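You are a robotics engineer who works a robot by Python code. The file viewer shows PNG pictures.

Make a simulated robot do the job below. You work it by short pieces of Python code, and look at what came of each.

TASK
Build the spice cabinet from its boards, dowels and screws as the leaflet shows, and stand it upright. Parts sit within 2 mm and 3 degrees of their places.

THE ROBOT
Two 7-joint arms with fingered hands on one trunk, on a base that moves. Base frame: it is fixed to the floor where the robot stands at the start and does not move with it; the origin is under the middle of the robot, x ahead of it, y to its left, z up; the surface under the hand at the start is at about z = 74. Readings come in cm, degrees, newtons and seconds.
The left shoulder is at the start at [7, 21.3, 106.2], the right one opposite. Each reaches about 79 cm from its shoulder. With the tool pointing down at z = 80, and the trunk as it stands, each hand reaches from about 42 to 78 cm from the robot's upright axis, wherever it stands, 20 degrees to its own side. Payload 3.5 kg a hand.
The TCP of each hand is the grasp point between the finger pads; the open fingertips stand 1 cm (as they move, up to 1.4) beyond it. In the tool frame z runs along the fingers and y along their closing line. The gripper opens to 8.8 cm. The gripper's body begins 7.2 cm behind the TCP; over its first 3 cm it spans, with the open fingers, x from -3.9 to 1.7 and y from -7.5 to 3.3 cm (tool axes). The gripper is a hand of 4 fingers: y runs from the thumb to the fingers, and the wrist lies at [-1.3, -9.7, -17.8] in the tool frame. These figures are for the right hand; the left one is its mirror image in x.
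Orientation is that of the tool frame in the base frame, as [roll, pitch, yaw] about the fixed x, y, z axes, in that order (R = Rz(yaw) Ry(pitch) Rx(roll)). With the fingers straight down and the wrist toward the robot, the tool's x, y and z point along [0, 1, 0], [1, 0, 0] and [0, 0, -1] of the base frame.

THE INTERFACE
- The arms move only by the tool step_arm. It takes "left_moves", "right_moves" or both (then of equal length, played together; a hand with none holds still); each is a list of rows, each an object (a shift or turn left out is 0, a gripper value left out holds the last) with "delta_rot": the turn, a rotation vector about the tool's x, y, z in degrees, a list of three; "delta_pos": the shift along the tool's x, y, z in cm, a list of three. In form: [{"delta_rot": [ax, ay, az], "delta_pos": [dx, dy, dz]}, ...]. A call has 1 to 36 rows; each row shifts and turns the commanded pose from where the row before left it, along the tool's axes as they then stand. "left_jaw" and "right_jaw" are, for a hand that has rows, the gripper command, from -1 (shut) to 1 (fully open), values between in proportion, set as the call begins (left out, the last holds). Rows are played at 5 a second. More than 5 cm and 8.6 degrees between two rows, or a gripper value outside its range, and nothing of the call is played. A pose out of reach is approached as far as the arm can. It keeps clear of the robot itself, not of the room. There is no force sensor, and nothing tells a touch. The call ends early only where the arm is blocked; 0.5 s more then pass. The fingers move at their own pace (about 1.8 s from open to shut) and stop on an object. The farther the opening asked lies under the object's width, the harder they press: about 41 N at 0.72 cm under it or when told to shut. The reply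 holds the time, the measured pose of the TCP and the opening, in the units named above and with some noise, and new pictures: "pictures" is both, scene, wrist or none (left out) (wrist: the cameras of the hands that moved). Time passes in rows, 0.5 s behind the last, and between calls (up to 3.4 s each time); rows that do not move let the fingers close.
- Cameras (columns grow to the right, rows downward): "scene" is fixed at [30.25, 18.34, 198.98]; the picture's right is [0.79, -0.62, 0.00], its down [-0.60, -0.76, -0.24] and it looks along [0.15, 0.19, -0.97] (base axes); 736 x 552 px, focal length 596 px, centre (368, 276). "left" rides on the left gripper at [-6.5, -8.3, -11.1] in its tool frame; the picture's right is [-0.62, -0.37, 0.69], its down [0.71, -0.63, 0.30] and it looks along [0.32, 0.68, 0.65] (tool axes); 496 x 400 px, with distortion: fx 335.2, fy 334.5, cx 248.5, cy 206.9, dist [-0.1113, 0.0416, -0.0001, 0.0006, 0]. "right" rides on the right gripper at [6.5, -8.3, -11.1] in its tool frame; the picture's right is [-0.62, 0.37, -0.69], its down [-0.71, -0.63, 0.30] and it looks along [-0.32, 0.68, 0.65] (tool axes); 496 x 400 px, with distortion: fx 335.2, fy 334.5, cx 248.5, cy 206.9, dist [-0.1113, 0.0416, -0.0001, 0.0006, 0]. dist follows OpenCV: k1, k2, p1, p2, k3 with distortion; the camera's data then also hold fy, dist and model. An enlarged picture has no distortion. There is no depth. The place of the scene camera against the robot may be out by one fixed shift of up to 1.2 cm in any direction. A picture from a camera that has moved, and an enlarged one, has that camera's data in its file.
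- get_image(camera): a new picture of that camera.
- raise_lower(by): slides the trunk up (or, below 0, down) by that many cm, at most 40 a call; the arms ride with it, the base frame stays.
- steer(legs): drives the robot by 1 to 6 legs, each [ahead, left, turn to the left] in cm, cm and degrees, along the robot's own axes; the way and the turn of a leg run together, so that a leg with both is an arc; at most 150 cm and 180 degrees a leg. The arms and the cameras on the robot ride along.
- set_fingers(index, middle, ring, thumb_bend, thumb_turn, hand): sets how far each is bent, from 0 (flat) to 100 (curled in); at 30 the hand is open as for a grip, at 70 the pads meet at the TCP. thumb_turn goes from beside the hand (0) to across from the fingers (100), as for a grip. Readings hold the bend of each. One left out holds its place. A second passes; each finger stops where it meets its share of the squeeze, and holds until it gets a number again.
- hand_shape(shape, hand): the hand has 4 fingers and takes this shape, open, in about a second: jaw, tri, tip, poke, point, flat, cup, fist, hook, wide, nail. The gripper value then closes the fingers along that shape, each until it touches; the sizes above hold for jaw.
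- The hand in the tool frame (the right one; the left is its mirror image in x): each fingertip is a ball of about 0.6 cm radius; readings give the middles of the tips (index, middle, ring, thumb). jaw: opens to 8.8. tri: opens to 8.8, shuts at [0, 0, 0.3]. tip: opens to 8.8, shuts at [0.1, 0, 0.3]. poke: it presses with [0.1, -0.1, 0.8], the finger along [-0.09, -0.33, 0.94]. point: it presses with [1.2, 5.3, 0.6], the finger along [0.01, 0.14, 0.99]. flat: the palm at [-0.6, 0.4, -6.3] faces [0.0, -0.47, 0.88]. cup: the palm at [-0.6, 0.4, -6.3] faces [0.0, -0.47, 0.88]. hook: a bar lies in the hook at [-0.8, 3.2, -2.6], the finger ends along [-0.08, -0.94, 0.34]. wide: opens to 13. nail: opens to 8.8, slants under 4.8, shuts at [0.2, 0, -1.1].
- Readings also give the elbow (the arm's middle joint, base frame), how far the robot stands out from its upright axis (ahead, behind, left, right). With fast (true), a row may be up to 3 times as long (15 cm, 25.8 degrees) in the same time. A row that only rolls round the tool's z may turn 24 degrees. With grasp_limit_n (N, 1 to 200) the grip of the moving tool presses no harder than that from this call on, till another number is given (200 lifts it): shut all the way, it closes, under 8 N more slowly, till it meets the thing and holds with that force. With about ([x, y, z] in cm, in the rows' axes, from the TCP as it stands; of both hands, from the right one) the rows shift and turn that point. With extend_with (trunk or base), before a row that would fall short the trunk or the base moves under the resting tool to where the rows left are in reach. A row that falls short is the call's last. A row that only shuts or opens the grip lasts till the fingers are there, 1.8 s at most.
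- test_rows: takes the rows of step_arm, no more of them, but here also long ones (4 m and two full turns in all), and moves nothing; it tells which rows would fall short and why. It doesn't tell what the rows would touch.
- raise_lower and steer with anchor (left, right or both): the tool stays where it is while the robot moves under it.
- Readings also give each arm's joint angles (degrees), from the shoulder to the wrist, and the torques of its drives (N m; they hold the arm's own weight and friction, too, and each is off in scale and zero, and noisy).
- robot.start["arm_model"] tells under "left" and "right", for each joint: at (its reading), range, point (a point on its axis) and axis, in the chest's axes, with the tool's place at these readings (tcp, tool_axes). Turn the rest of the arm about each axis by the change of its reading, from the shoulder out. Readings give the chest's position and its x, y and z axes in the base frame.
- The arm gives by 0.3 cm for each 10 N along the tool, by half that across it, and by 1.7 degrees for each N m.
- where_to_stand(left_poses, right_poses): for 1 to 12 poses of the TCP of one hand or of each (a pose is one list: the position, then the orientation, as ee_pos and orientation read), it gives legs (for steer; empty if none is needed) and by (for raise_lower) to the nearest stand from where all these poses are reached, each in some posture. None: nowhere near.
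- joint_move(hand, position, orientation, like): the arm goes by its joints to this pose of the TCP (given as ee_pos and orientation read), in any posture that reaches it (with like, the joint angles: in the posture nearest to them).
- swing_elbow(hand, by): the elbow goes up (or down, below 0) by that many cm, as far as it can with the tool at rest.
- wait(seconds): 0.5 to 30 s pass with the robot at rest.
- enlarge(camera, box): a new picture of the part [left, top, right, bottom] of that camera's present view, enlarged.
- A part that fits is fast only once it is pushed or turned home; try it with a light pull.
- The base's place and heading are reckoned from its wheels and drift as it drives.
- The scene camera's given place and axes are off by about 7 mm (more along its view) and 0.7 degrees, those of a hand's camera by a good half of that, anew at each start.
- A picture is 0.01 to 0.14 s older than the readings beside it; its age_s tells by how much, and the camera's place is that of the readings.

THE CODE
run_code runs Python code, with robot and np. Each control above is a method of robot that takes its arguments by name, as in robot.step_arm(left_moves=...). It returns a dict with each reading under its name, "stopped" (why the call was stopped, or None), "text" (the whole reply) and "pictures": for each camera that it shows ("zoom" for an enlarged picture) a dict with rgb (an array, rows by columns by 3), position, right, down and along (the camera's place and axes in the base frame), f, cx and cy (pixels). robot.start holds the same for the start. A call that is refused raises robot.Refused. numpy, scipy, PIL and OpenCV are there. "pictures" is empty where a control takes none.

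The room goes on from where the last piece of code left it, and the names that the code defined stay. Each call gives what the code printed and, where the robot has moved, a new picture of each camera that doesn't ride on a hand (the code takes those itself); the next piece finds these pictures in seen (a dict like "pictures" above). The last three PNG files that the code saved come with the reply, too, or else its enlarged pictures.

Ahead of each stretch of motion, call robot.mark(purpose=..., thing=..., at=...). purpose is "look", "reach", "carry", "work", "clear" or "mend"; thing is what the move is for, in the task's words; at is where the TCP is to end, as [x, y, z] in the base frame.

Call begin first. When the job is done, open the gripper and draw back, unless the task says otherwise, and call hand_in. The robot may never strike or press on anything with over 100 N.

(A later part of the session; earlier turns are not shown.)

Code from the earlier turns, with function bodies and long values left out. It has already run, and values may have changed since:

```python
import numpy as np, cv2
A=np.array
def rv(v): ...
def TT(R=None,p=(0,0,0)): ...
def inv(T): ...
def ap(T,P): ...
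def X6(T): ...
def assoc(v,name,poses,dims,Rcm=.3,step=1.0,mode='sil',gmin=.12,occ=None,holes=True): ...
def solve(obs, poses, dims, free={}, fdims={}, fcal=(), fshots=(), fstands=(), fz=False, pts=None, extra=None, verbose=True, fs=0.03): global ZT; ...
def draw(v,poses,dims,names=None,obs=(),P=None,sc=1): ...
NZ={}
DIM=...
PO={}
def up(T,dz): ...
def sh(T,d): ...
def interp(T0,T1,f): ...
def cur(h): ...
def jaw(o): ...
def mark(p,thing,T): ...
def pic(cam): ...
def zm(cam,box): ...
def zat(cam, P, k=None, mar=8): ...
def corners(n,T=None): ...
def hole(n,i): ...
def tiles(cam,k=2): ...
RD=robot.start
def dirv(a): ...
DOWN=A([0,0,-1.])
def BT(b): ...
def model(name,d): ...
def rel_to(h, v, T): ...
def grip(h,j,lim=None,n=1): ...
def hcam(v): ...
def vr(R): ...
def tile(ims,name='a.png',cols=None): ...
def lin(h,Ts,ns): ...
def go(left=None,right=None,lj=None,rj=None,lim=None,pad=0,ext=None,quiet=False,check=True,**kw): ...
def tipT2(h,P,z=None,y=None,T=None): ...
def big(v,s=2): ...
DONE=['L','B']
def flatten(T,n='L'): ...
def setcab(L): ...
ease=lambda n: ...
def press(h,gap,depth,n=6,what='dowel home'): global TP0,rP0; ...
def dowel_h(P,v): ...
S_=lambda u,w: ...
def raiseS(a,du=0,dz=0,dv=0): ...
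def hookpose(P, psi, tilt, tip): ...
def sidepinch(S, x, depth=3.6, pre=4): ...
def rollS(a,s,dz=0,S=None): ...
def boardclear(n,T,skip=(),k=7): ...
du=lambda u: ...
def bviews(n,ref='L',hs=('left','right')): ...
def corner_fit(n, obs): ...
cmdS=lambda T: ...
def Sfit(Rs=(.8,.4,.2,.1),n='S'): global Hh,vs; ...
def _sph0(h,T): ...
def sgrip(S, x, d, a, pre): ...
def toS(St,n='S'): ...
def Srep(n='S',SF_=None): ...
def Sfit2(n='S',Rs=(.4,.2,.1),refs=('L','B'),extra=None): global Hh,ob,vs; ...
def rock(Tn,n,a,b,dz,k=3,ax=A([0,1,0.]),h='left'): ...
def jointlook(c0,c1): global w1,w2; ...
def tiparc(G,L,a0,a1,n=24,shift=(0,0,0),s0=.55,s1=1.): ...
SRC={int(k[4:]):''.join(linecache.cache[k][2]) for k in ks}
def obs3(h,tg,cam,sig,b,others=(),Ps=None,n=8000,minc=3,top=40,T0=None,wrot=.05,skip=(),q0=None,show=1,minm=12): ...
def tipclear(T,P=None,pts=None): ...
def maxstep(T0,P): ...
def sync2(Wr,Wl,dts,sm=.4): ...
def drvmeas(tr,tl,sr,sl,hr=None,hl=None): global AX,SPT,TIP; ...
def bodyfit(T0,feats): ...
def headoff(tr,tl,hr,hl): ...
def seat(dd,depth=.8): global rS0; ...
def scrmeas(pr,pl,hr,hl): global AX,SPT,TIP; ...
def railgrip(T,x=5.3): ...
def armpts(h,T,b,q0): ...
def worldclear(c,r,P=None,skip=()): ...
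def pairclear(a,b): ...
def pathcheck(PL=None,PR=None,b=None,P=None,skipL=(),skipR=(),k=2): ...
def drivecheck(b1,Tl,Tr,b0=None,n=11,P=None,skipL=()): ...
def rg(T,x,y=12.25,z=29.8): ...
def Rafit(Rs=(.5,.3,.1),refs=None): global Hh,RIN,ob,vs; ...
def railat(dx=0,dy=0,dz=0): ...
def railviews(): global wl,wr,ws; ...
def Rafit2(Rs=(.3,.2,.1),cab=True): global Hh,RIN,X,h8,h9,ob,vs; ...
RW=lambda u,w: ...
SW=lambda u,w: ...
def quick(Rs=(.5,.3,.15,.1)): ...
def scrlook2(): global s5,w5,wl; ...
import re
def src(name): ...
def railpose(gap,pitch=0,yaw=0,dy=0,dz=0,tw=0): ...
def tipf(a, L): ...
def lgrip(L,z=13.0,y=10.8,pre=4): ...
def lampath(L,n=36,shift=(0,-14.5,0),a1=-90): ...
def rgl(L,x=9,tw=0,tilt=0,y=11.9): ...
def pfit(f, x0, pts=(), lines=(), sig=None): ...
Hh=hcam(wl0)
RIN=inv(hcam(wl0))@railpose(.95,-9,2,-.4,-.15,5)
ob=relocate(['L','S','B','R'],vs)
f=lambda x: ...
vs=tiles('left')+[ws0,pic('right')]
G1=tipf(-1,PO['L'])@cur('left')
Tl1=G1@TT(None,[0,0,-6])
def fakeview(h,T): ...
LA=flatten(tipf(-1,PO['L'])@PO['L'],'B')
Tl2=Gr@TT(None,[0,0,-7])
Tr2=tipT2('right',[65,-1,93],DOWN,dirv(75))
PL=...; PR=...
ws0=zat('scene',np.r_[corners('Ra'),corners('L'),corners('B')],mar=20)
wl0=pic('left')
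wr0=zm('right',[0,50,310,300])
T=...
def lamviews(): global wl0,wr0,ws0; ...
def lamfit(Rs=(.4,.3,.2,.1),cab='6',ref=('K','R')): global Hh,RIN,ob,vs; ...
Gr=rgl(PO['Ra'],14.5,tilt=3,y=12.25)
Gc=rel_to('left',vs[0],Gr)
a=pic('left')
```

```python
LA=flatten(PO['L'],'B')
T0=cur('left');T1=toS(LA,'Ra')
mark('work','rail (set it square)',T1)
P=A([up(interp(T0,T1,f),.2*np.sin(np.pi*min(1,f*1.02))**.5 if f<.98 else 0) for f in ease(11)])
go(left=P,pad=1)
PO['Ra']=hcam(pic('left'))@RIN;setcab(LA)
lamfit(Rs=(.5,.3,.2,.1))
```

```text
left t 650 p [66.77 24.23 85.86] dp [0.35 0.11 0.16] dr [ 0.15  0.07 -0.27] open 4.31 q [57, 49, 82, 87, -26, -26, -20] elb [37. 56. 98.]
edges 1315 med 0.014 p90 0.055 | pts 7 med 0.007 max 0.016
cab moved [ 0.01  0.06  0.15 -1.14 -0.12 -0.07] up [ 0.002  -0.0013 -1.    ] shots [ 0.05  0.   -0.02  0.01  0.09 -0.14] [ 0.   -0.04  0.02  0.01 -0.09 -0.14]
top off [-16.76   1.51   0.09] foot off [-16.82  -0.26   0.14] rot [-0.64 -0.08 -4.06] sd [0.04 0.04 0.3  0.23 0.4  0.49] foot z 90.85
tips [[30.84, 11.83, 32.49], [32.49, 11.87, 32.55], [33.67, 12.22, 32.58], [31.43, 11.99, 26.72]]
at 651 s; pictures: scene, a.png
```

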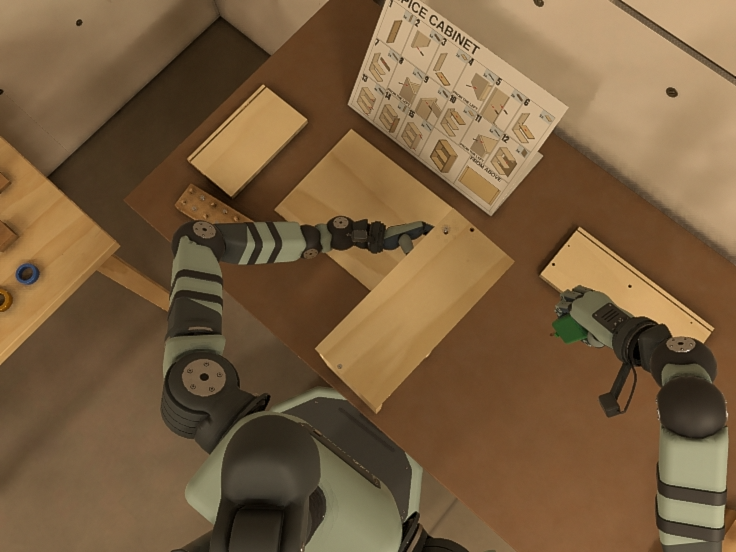

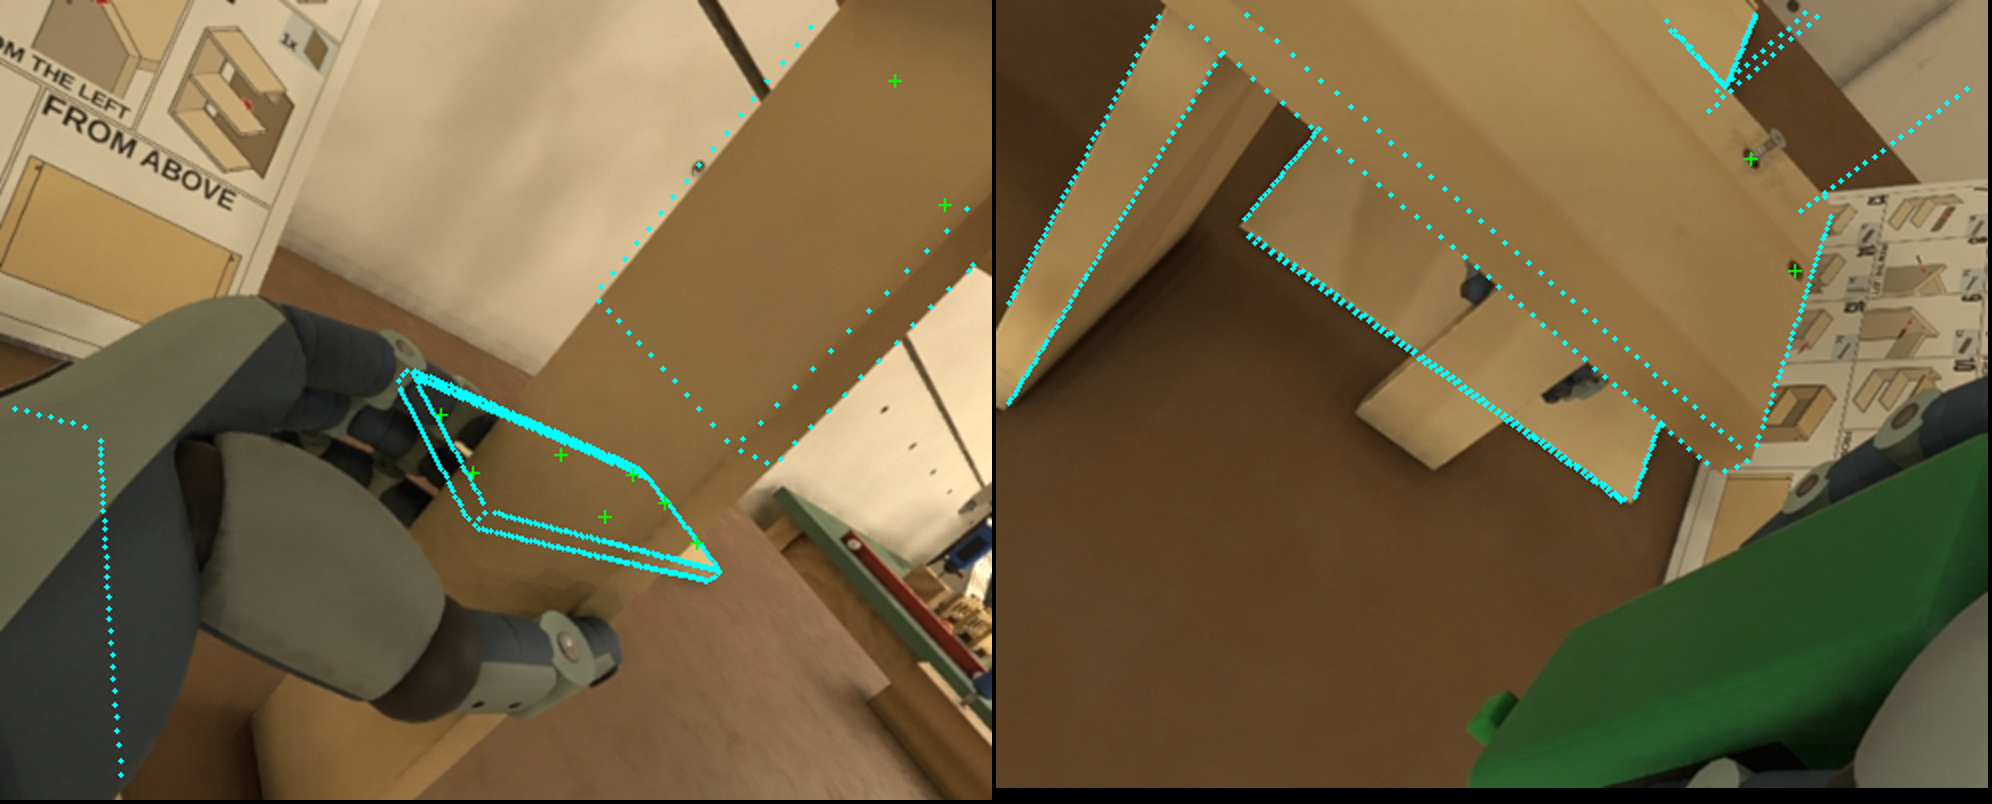

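```python
x,T=pfit(lambda x:railpose(*x),[0.,-2,0,0,0,0],
  pts=[(wr0,2,(1356-996,411),[26.5,11.2,27.3]),(wr0,2,(1435-996,469),[26.5,11.2,32.3]),(wl0,2,(250,728),[26.5,12.7,32.3])],
  lines=[(wr0,2,(1495-996,290),[1.5,11.2,27.3],[26,11.2,27.3]),(wr0,2,(1590-996,358),[1.5,11.2,32.3],[26,11.2,32.3]),(wl0,2,(840,5),[1.5,12.7,32.3],[26,12.7,32.3]),(wl0,2,(500,405),[1.5,12.7,32.3],[26,12.7,32.3])],sig=[.3,10,10,.1,.1,30])
PO['Ra']=T;lamfit(Rs=(.2,.15,.1))
```

```text
[-0.05 -3.06  0.38  0.17  0.08 -0.62] res 0.21
edges 1375 med 0.015 p90 0.056 | pts 6 med 0.006 max 0.016
cab moved [ 0.    0.    0.01 -0.01  0.02  0.01] up [ 0.0017 -0.0012 -1.    ] shots [ 0.06 -0.01 -0.03  0.    0.08 -0.13] [-0.   -0.04  0.02  0.   -0.09 -0.15]
top off [-12.04   1.01   0.15] foot off [-12.1   -0.59   0.02] rot [ 0.02  0.3  -3.67] sd [0.02 0.03 0.07 0.16 0.1  0.46] foot z 86.11
tips [[26.07, 11.86, 32.6], [27.72, 11.9, 32.68], [28.9, 12.23, 32.71], [26.71, 11.95, 26.84]]
at 651 s; pictures: a.png
```

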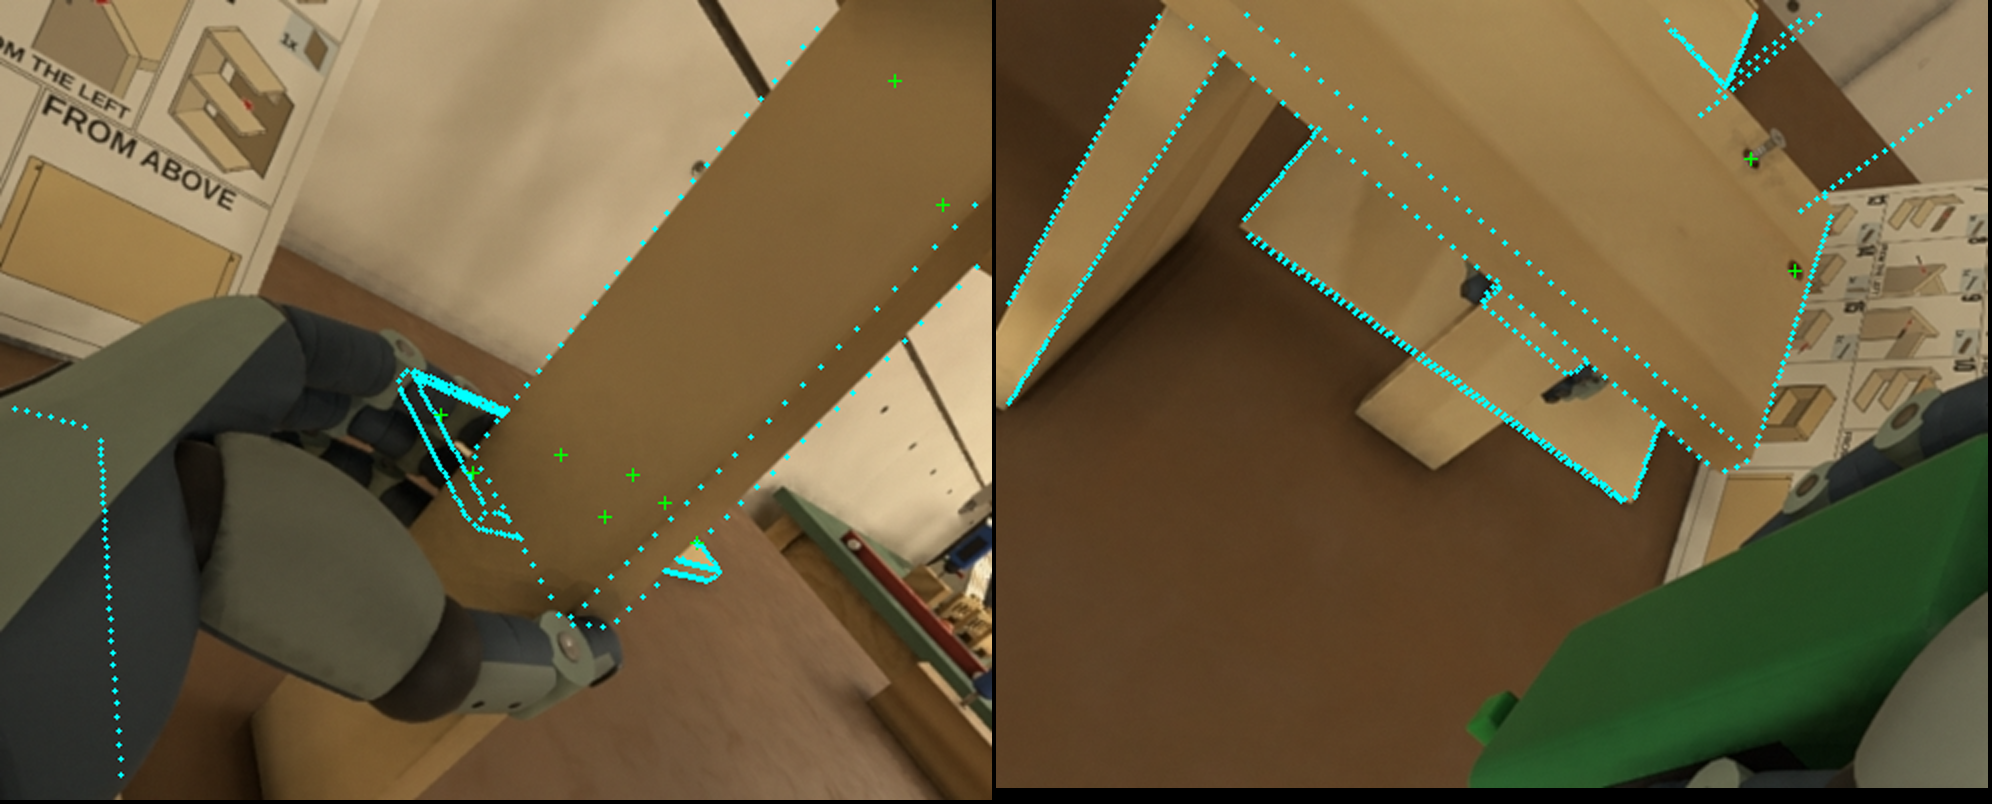

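```python
PO['Ra']=T
print(src('solve'));print(src('assoc'));print(src('samples'));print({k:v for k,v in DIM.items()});print(model('Ra',DIM)['lo'],model('Ra',DIM)['hi'])
fr=zat('right',ap(T,[25,11.2,29.8]),k=6);fl=zat('left',ap(T,[25,12.7,29.8]),k=3)
tile([big(draw(fl,PO,DIM,['Ra'])),big(draw(fr,PO,DIM,['Ra']))],'a.png')
```

```text
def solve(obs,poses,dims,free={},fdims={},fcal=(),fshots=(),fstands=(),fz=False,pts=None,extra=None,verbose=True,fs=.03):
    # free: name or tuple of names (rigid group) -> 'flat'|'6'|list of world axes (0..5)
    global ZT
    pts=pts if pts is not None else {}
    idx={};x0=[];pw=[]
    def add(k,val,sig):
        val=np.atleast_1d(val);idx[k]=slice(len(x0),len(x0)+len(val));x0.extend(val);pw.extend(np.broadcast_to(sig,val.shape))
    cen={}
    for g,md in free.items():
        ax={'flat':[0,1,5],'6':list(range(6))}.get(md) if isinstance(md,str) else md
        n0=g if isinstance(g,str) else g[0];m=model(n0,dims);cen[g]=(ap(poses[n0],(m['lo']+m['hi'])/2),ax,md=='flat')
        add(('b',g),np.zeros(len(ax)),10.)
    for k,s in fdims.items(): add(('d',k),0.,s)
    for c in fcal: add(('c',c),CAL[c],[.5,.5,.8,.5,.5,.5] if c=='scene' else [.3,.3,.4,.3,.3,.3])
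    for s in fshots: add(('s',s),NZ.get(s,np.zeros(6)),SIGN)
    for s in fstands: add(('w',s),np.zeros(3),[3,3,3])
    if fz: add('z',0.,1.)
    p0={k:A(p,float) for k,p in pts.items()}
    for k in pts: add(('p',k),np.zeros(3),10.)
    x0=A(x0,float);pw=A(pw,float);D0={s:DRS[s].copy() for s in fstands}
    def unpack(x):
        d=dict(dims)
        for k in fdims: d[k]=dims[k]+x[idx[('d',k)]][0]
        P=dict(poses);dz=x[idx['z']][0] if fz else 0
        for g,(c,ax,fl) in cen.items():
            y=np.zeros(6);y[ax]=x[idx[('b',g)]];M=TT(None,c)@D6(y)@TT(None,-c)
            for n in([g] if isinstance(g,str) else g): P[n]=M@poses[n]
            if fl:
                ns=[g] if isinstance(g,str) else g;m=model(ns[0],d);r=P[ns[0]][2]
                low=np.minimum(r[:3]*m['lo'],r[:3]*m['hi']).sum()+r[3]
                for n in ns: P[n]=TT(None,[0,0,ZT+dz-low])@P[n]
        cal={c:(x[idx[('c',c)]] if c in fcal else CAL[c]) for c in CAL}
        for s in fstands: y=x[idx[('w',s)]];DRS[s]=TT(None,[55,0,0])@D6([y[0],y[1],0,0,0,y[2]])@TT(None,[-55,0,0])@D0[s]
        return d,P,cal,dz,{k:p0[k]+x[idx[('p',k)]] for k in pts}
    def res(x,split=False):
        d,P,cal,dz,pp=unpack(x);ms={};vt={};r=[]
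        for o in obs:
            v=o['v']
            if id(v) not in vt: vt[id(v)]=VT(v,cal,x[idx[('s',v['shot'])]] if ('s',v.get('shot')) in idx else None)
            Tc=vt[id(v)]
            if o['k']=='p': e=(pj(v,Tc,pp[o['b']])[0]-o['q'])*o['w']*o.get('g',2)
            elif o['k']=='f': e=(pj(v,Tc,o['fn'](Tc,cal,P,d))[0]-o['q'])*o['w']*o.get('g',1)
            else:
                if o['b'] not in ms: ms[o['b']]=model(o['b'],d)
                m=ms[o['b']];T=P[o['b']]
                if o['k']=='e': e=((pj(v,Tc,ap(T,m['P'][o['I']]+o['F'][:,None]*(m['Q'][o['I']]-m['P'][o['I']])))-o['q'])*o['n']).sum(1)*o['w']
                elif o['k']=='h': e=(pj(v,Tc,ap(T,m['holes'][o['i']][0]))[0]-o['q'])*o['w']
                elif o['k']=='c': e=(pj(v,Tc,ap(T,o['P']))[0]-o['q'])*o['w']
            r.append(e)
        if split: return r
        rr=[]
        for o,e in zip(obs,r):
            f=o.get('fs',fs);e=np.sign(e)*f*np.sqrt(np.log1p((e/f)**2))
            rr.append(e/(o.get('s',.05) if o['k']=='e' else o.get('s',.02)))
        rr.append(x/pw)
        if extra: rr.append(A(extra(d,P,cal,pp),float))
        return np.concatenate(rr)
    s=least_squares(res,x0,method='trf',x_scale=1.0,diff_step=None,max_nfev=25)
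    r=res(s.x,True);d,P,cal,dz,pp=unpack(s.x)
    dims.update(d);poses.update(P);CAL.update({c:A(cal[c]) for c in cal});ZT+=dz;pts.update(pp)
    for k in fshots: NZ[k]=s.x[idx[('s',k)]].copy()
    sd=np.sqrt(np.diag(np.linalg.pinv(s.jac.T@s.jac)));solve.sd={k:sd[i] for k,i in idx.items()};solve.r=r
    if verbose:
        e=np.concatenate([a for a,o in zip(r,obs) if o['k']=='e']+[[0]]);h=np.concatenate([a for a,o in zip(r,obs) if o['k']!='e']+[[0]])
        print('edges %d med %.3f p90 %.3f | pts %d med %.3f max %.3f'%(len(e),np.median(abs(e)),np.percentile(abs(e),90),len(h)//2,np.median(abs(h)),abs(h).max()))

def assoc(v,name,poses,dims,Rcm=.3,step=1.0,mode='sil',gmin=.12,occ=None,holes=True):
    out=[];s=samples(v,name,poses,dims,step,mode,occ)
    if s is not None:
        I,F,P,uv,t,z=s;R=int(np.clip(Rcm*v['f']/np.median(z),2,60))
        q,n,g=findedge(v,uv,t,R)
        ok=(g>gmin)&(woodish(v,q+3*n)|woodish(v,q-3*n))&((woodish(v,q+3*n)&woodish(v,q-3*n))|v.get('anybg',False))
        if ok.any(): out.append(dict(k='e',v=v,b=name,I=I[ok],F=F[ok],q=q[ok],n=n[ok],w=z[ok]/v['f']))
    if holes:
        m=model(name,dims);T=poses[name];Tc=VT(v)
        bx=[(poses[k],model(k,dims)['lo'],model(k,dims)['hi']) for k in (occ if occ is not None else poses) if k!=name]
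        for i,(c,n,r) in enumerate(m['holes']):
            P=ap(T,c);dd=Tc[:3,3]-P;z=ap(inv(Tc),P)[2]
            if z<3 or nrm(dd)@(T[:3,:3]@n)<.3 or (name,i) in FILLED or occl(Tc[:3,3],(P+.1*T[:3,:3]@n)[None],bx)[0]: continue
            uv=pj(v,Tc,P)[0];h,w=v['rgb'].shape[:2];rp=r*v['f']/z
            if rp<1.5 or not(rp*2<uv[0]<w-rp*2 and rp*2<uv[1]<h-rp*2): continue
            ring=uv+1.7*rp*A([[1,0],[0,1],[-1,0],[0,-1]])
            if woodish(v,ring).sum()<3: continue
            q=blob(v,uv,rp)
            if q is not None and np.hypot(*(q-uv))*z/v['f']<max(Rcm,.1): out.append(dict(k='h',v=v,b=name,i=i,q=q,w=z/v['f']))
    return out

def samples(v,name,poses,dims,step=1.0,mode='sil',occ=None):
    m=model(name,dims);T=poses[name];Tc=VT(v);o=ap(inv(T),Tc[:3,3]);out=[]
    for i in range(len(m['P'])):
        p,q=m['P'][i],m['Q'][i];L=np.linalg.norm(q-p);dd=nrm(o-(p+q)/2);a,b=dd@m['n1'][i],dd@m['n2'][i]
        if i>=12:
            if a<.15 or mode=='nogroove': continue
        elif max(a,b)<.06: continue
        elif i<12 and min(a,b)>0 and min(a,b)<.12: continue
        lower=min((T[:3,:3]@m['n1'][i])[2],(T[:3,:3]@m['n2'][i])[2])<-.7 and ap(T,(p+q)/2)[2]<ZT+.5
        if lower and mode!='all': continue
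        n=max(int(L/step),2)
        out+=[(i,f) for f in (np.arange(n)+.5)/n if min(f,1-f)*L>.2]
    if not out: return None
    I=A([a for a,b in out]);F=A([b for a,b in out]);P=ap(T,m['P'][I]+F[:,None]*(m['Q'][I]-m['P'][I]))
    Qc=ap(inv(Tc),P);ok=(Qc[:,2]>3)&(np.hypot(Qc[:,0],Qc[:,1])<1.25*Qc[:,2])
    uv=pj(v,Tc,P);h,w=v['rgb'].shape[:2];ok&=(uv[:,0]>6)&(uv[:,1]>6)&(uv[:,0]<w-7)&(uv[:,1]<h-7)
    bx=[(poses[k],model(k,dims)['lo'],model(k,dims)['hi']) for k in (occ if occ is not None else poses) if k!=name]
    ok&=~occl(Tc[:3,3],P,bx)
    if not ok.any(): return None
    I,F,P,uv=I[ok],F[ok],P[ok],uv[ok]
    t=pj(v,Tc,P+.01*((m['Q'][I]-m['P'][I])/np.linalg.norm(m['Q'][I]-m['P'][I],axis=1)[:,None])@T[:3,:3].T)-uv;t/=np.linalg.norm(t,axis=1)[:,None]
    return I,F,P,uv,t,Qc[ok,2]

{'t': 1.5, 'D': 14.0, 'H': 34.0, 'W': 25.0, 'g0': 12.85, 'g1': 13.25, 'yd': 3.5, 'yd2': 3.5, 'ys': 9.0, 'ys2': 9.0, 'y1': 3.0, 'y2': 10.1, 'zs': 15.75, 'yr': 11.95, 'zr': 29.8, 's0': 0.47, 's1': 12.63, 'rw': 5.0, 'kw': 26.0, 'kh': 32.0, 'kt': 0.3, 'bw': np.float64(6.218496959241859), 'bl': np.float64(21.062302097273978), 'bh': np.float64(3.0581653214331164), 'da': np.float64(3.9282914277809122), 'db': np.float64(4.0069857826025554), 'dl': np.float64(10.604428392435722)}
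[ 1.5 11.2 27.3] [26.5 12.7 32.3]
at 651 s; pictures: a.png
```

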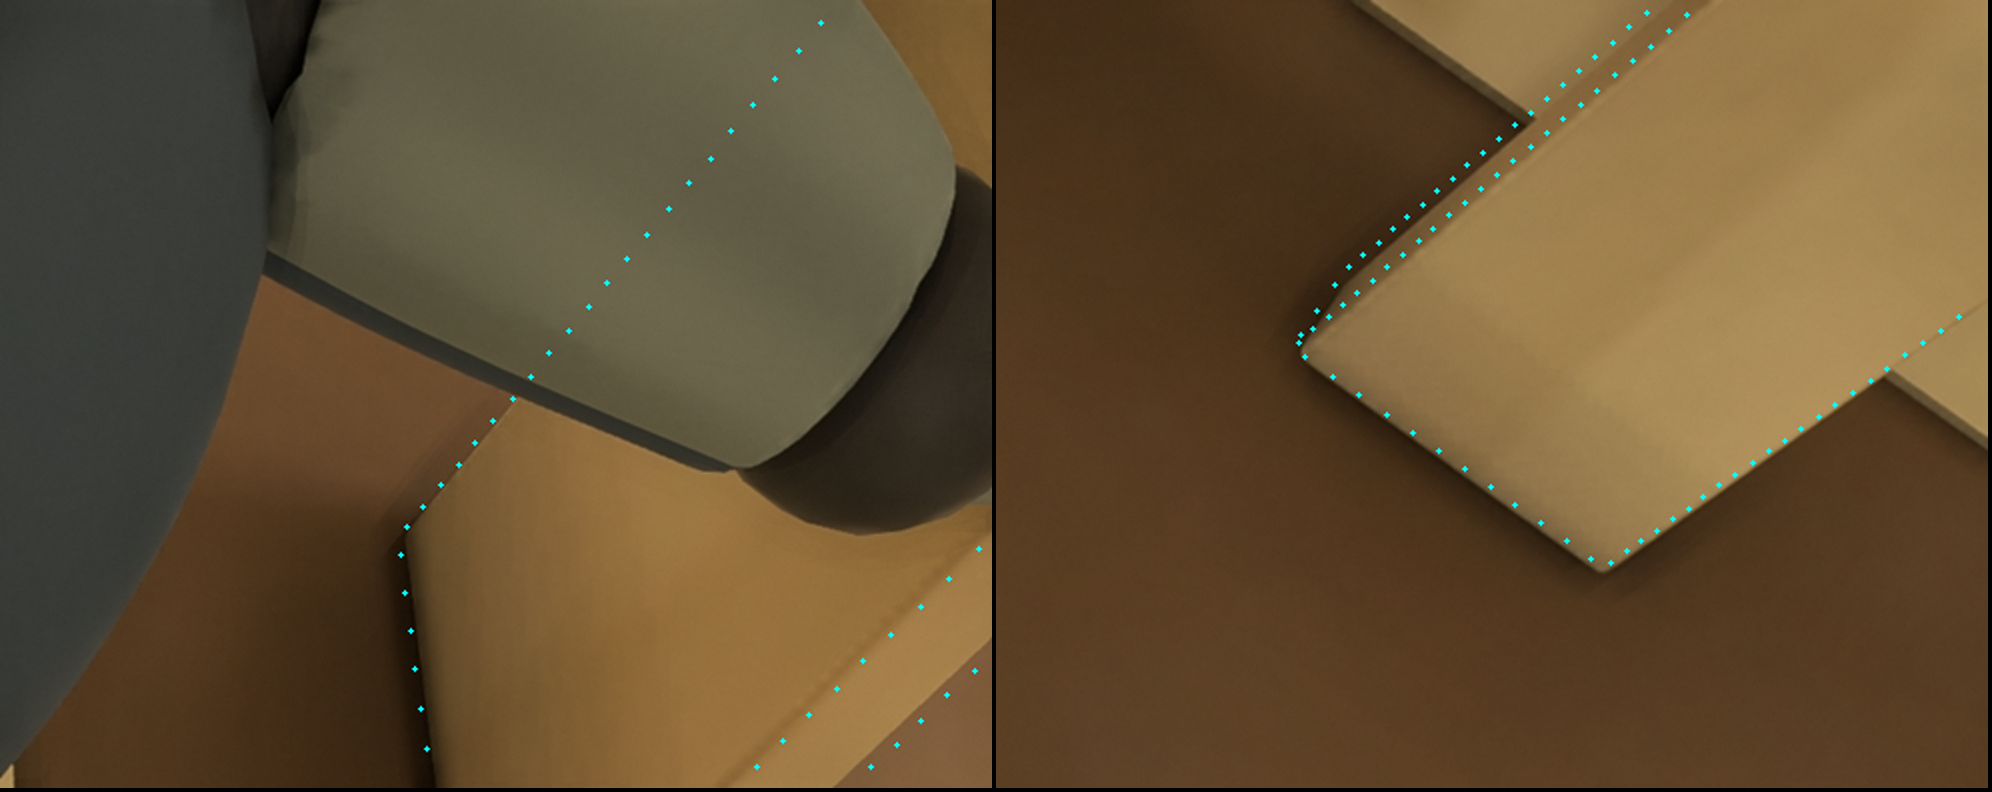

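```python
print(src('model'))
```

```text
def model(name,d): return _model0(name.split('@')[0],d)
at 651 s; pictures: none, as the robot has not moved
```

```python
for k,s in SRC.items():
    s=s if isinstance(s,str) else ''.join(s)
    m=re.search(r'^(def model\(.*?)(?=^\S)',s+'\nX',re.S|re.M)
    if m: print(k,m.group(1))
```

```text
9 def model(name,d):
    t,D,H,W=d['t'],d['D'],d['H'],d['W'];g0,g1=d['g0'],d['g1'];ex,ey,ez=np.eye(3)
    holes=[];extra=[]
    if name in('L','R'):
        lo,hi=([0,0,0],[t,D,H]) if name=='L' else ([t+W,0,0],[2*t+W,D,H])
        xi,xo,n=(t,0,ex) if name=='L' else (t+W,2*t+W,-ex)
        for y,z in((d['yd'],t/2),(d['yd2'],H-t/2),(d['y1'],d['zs']),(d['y2'],d['zs'])): holes.append((A([xi,y,z]),n,.41))
        for y,z in((d['ys'],t/2),(d['ys2'],H-t/2),(d['yr'],d['zr'])): holes+= [(A([xi,y,z]),n,.22),(A([xo,y,z]),-n,.4)]
        extra=[(A([xi,g,0]),A([xi,g,H]),n,s*ey) for g,s in((g0,1),(g1,-1))]
    elif name in('B','T'):
        lo,hi=([t,0,0],[t+W,D,t]) if name=='B' else ([t,0,H-t],[t+W,D,H])
        zi,zc,n=(t,t/2,ez) if name=='B' else (H-t,H-t/2,-ez)
        for x,m in((t,-ex),(t+W,ex)): holes+=[(A([x,d['yd'],zc]),m,.41),(A([x,d['ys'],zc]),m,.13)]
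        extra=[(A([t,g,zi]),A([t+W,g,zi]),n,s*ey) for g,s in((g0,1),(g1,-1))]
    elif name=='S':
        lo,hi=[t,d['s0'],d['zs']-t/2],[t+W,d['s1'],d['zs']+t/2]
        for x,m in((t,-ex),(t+W,ex)): holes+=[(A([x,d['y1'],d['zs']]),m,.41),(A([x,d['y2'],d['zs']]),m,.41)]
    elif name=='Ra':
        lo,hi=[t,d['yr']-t/2,d['zr']-d['rw']/2],[t+W,d['yr']+t/2,d['zr']+d['rw']/2]
        for x,m in((t,-ex),(t+W,ex)): holes+=[(A([x,d['yr'],d['zr']]),m,.13)]
    elif name=='K':
        gc=(g0+g1)/2;lo,hi=[t+W/2-d['kw']/2,gc-d['kt']/2,H/2-d['kh']/2],[t+W/2+d['kw']/2,gc+d['kt']/2,H/2+d['kh']/2]
    elif name=='blk':
        lo,hi=[-d['bw']/2,-d['bl']/2,0],[d['bw']/2,d['bl']/2,d['bh']]
    elif name in EXTRA: lo,hi=EXTRA[name](d)
    E=boxedges(lo,hi)+extra
    return dict(lo=A(lo,float),hi=A(hi,float),P=A([e[0] for e in E]),Q=A([e[1] for e in E]),n1=A([e[2] for e in E]),n2=A([e[3] for e in E]),holes=holes)

25 def model(name,d): return _model0(name.split('@')[0],d)
at 651 s; pictures: none, as the robot has not moved
```

```python
s=SRC[9];s=s if isinstance(s,str) else ''.join(s)
code=re.search(r'^(def model\(.*?)(?=^\S)',s+'\nX',re.S|re.M).group(1).replace('def model(','def _model0(').replace("d['yr']-t/2","d['yr']-d['rt']/2").replace("d['yr']+t/2","d['yr']+d['rt']/2")
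exec(code);DIM['rt']=1.35
def lamfit(Rs=(.4,.3,.2,.1),cab='flat',ref=('K','R'),fd={},show=True):
    global vs,Hh,RIN,ob
    vs=lamviews()+[zat('right',ap(PO['Ra'],[24,11.2,29.8]),k=5),zat('left',ap(PO['Ra'],[25,12.7,29.8]),k=3)];L0=PO['L'].copy()
    for Rc in Rs:
        ob=sum([assoc(v,k,PO,DIM,Rc,mode='sil' if k not in('L','Ra') else 'all',step=.3) for k in ['Ra']+DONE+list(ref) for v in vs],[])
        ex=lambda d,P,cal,pp:list((ap(inv(P['L'])@P['Ra'],[1.5,11.95,29.8])-[1.5,11.95,29.8])/[.03,.05,.05])
        solve(ob,PO,DIM,{'Ra':'6',tuple(DONE):[0,1,5] if cab=='flat' else '6'},fdims=fd,fshots=[vs[0]['shot'],wr0['shot']],fs=max(Rc/5,.02),verbose=Rc==Rs[-1],extra=ex)
    Hh=hcam(vs[0]);RIN=inv(Hh)@PO['Ra']
    print('cab moved',X6(inv(L0)@PO['L']).round(2),'up',PO['L'][:3,0].round(4),'shots',NZ[vs[0]['shot']].round(2),NZ[wr0['shot']].round(2))
    d=inv(PO['L'])@PO['Ra'];print('top off',(ap(d,[1.5,11.95,29.8])-[1.5,11.95,29.8]).round(2),'foot off',(ap(d,[26.5,11.95,29.8])-[26.5,11.95,29.8]).round(2),'rot',vr(d[:3,:3]).round(2),'sd',solve.sd[('b','Ra')].round(2),'foot z',ap(PO['Ra'],[26.5,11.95,29.8])[2].round(2))
    print('tips',ap(inv(RIN),RD['left_fingertips']).round(2).tolist())
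    if show: tile([big(draw(wl0,PO,DIM,['Ra']+DONE)),big(draw(wr0,PO,DIM,['Ra']+DONE))],'a.png');tile([big(draw(vs[-1],PO,DIM,['Ra'])),big(draw(vs[-2],PO,DIM,['Ra']))],'b.png')
setcab(flatten(PO['L'],'B'))
lamfit(Rs=(.25,.15,.1),fd={'rt':.3,'rw':.3});print(DIM['rt'],DIM['rw'])
```

```text
edges 1885 med 0.009 p90 0.050 | pts 8 med 0.008 max 0.055
cab moved [ 0.    0.01  0.01 -0.01  0.   -0.  ] up [-0.  0. -1.] shots [ 0.06 -0.04  0.05 -0.04  0.13 -0.07] [ 0.01 -0.06  0.05 -0.   -0.05 -0.07]
top off [0.   0.04 0.06] foot off [-0.03 -1.33  0.03] rot [-0.07  0.08 -3.12] sd [0.01 0.02 0.02 0.09 0.05 0.19] foot z 74.02
tips [[13.97, 11.84, 32.56], [15.62, 11.85, 32.64], [16.8, 12.18, 32.67], [14.6, 11.92, 26.8]]
1.344494679101895 4.985629685039487
at 651 s; pictures: a.png, b.png
```

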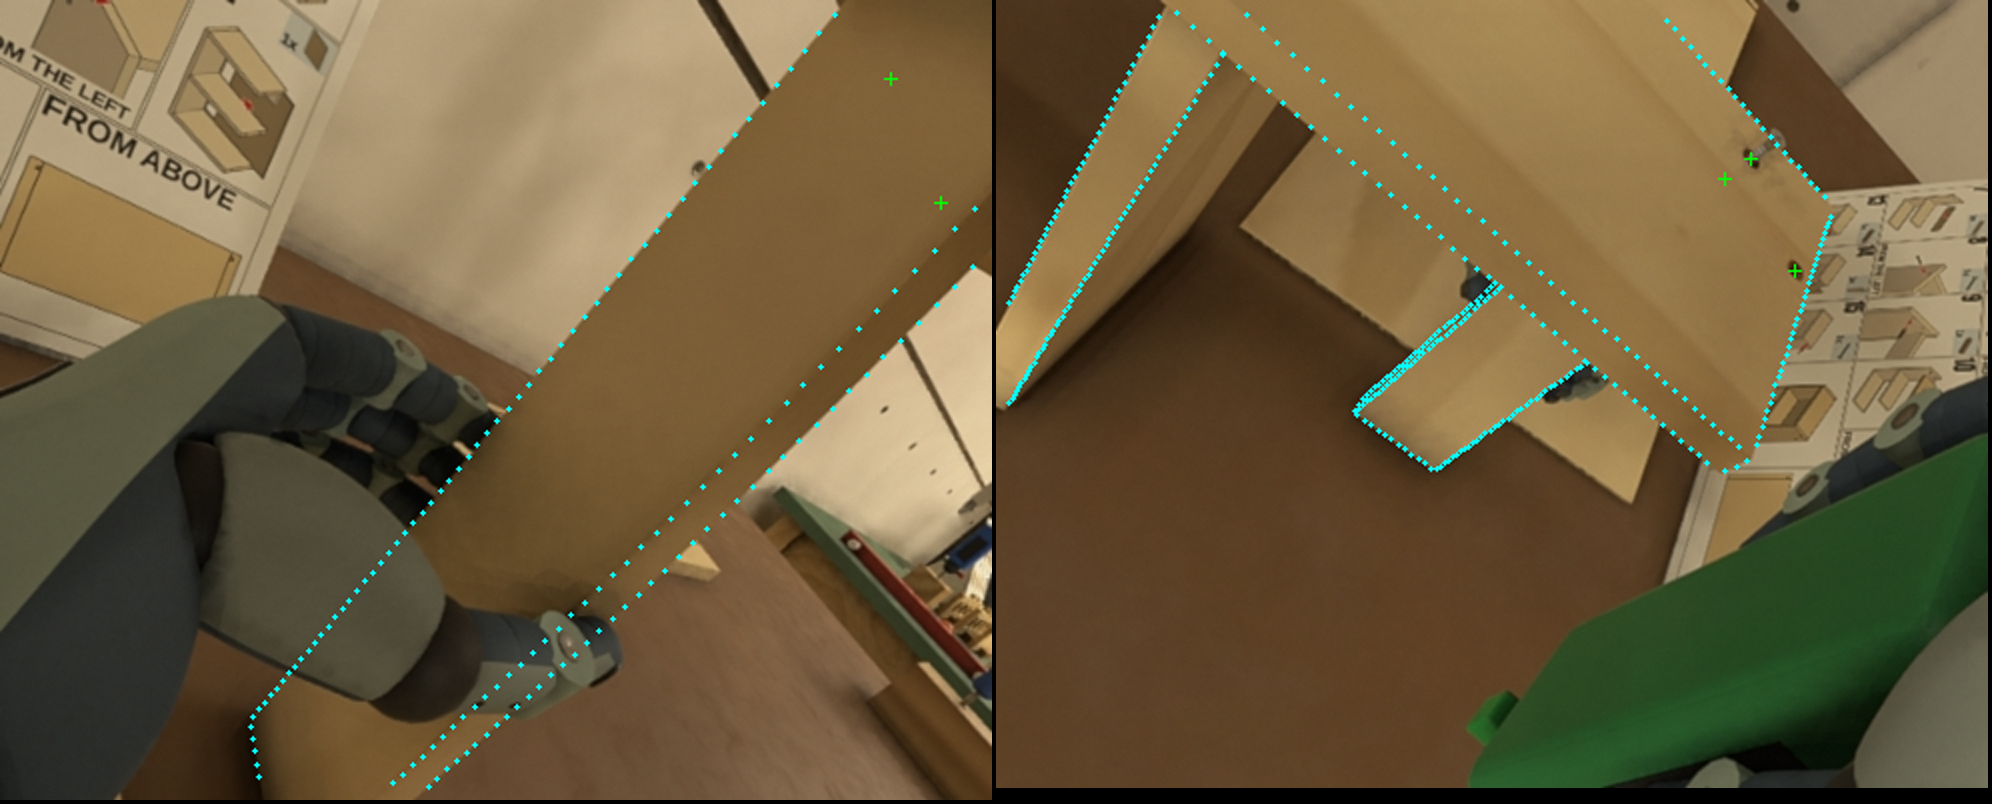

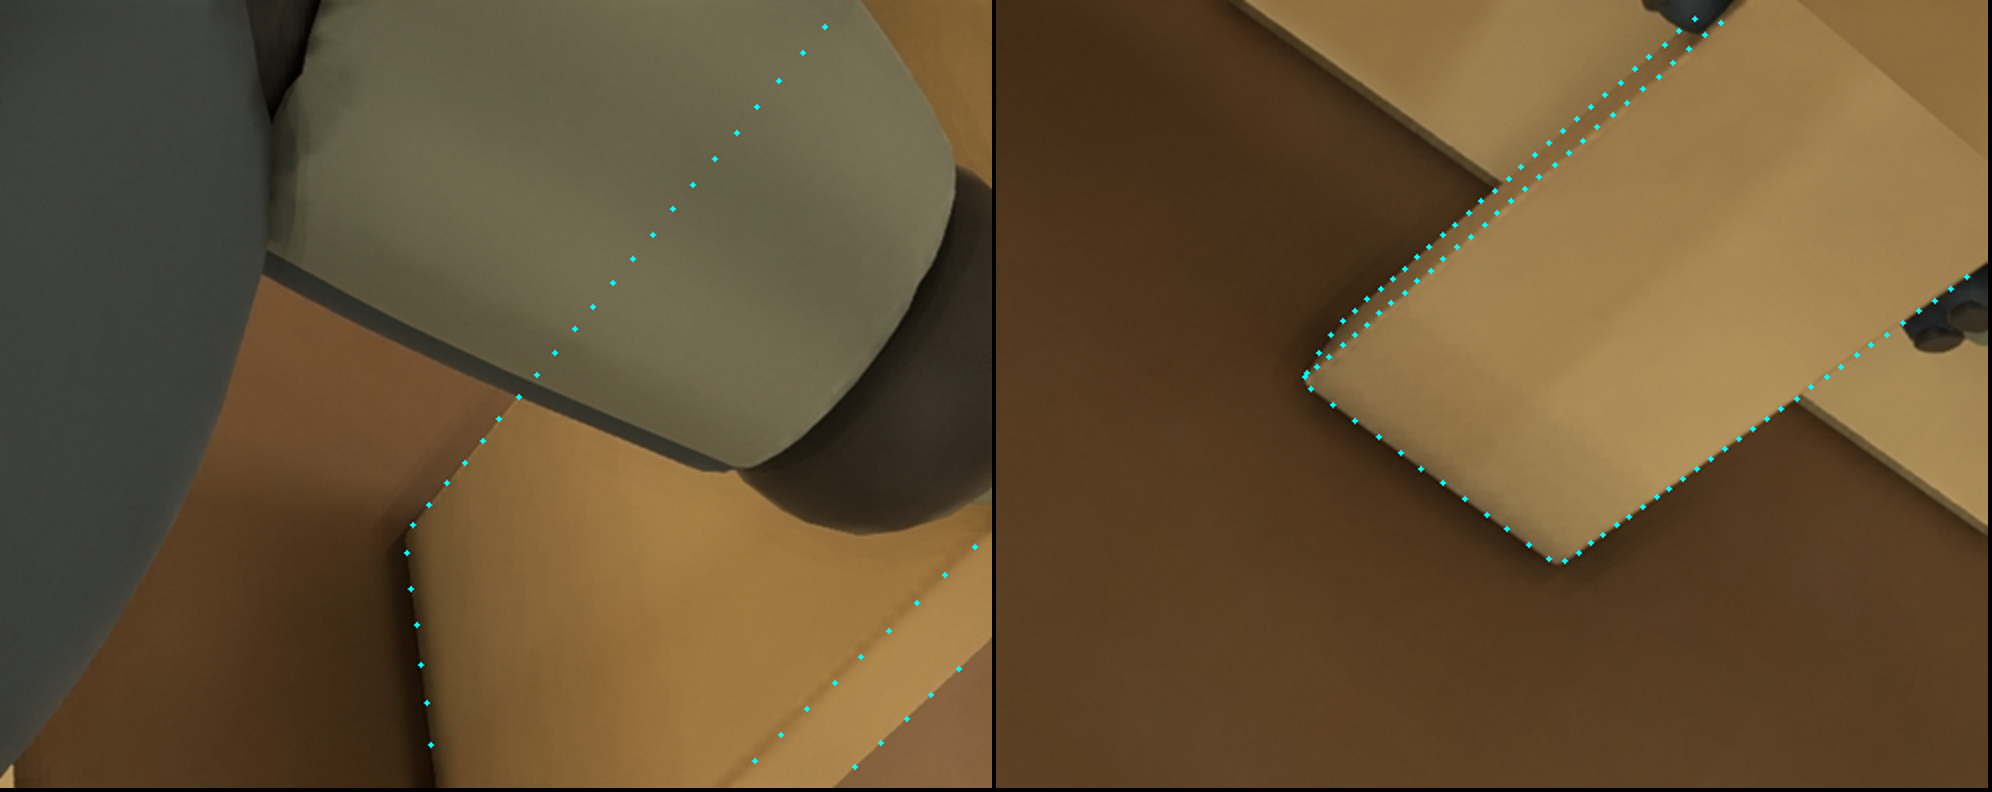

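```python
LA=PO['L'].copy()
T0=cur('left');T1=toS(LA,'Ra')
T1=TT(rv(LA[:3,2]*2.0)@T1[:3,:3],T1[:3,3]+LA[:3,1]*.08)
P=A([up(interp(T0,T1,f),.25*np.sin(np.pi*min(1,f*1.02))**.5 if f<.98 else 0) for f in ease(8)])
go(left=P,pad=1)
PO['Ra']=railpose(0,-.7)
lamfit(Rs=(.5,.3,.15,.1))
```

```text
left t 652 p [66.76 24.86 85.92] dp [ 0.34 -0.02  0.22] dr [ 0.1  -0.24 -0.71] open 4.31 q [61, 51, 80, 89, -23, -25, -22] elb [ 37.  57. 100.]
edges 1976 med 0.010 p90 0.050 | pts 10 med 0.011 max 0.081
cab moved [ 0.    0.01  0.01 -0.02  0.   -0.  ] up [-0.  0. -1.] shots [ 0.02 -0.07  0.09 -0.05  0.05 -0.07] [ 0.02 -0.04  0.04  0.01 -0.06 -0.08]
top off [0.01 0.03 0.07] foot off [ 0.01  0.04 -0.11] rot [0.55 0.4  0.03] sd [0.01 0.02 0.02 0.08 0.05 0.18] foot z 73.97
tips [[14.02, 11.79, 32.57], [15.67, 11.85, 32.67], [16.84, 12.21, 32.71], [14.65, 11.91, 26.87]]
at 652 s; pictures: scene, a.png, b.png
```

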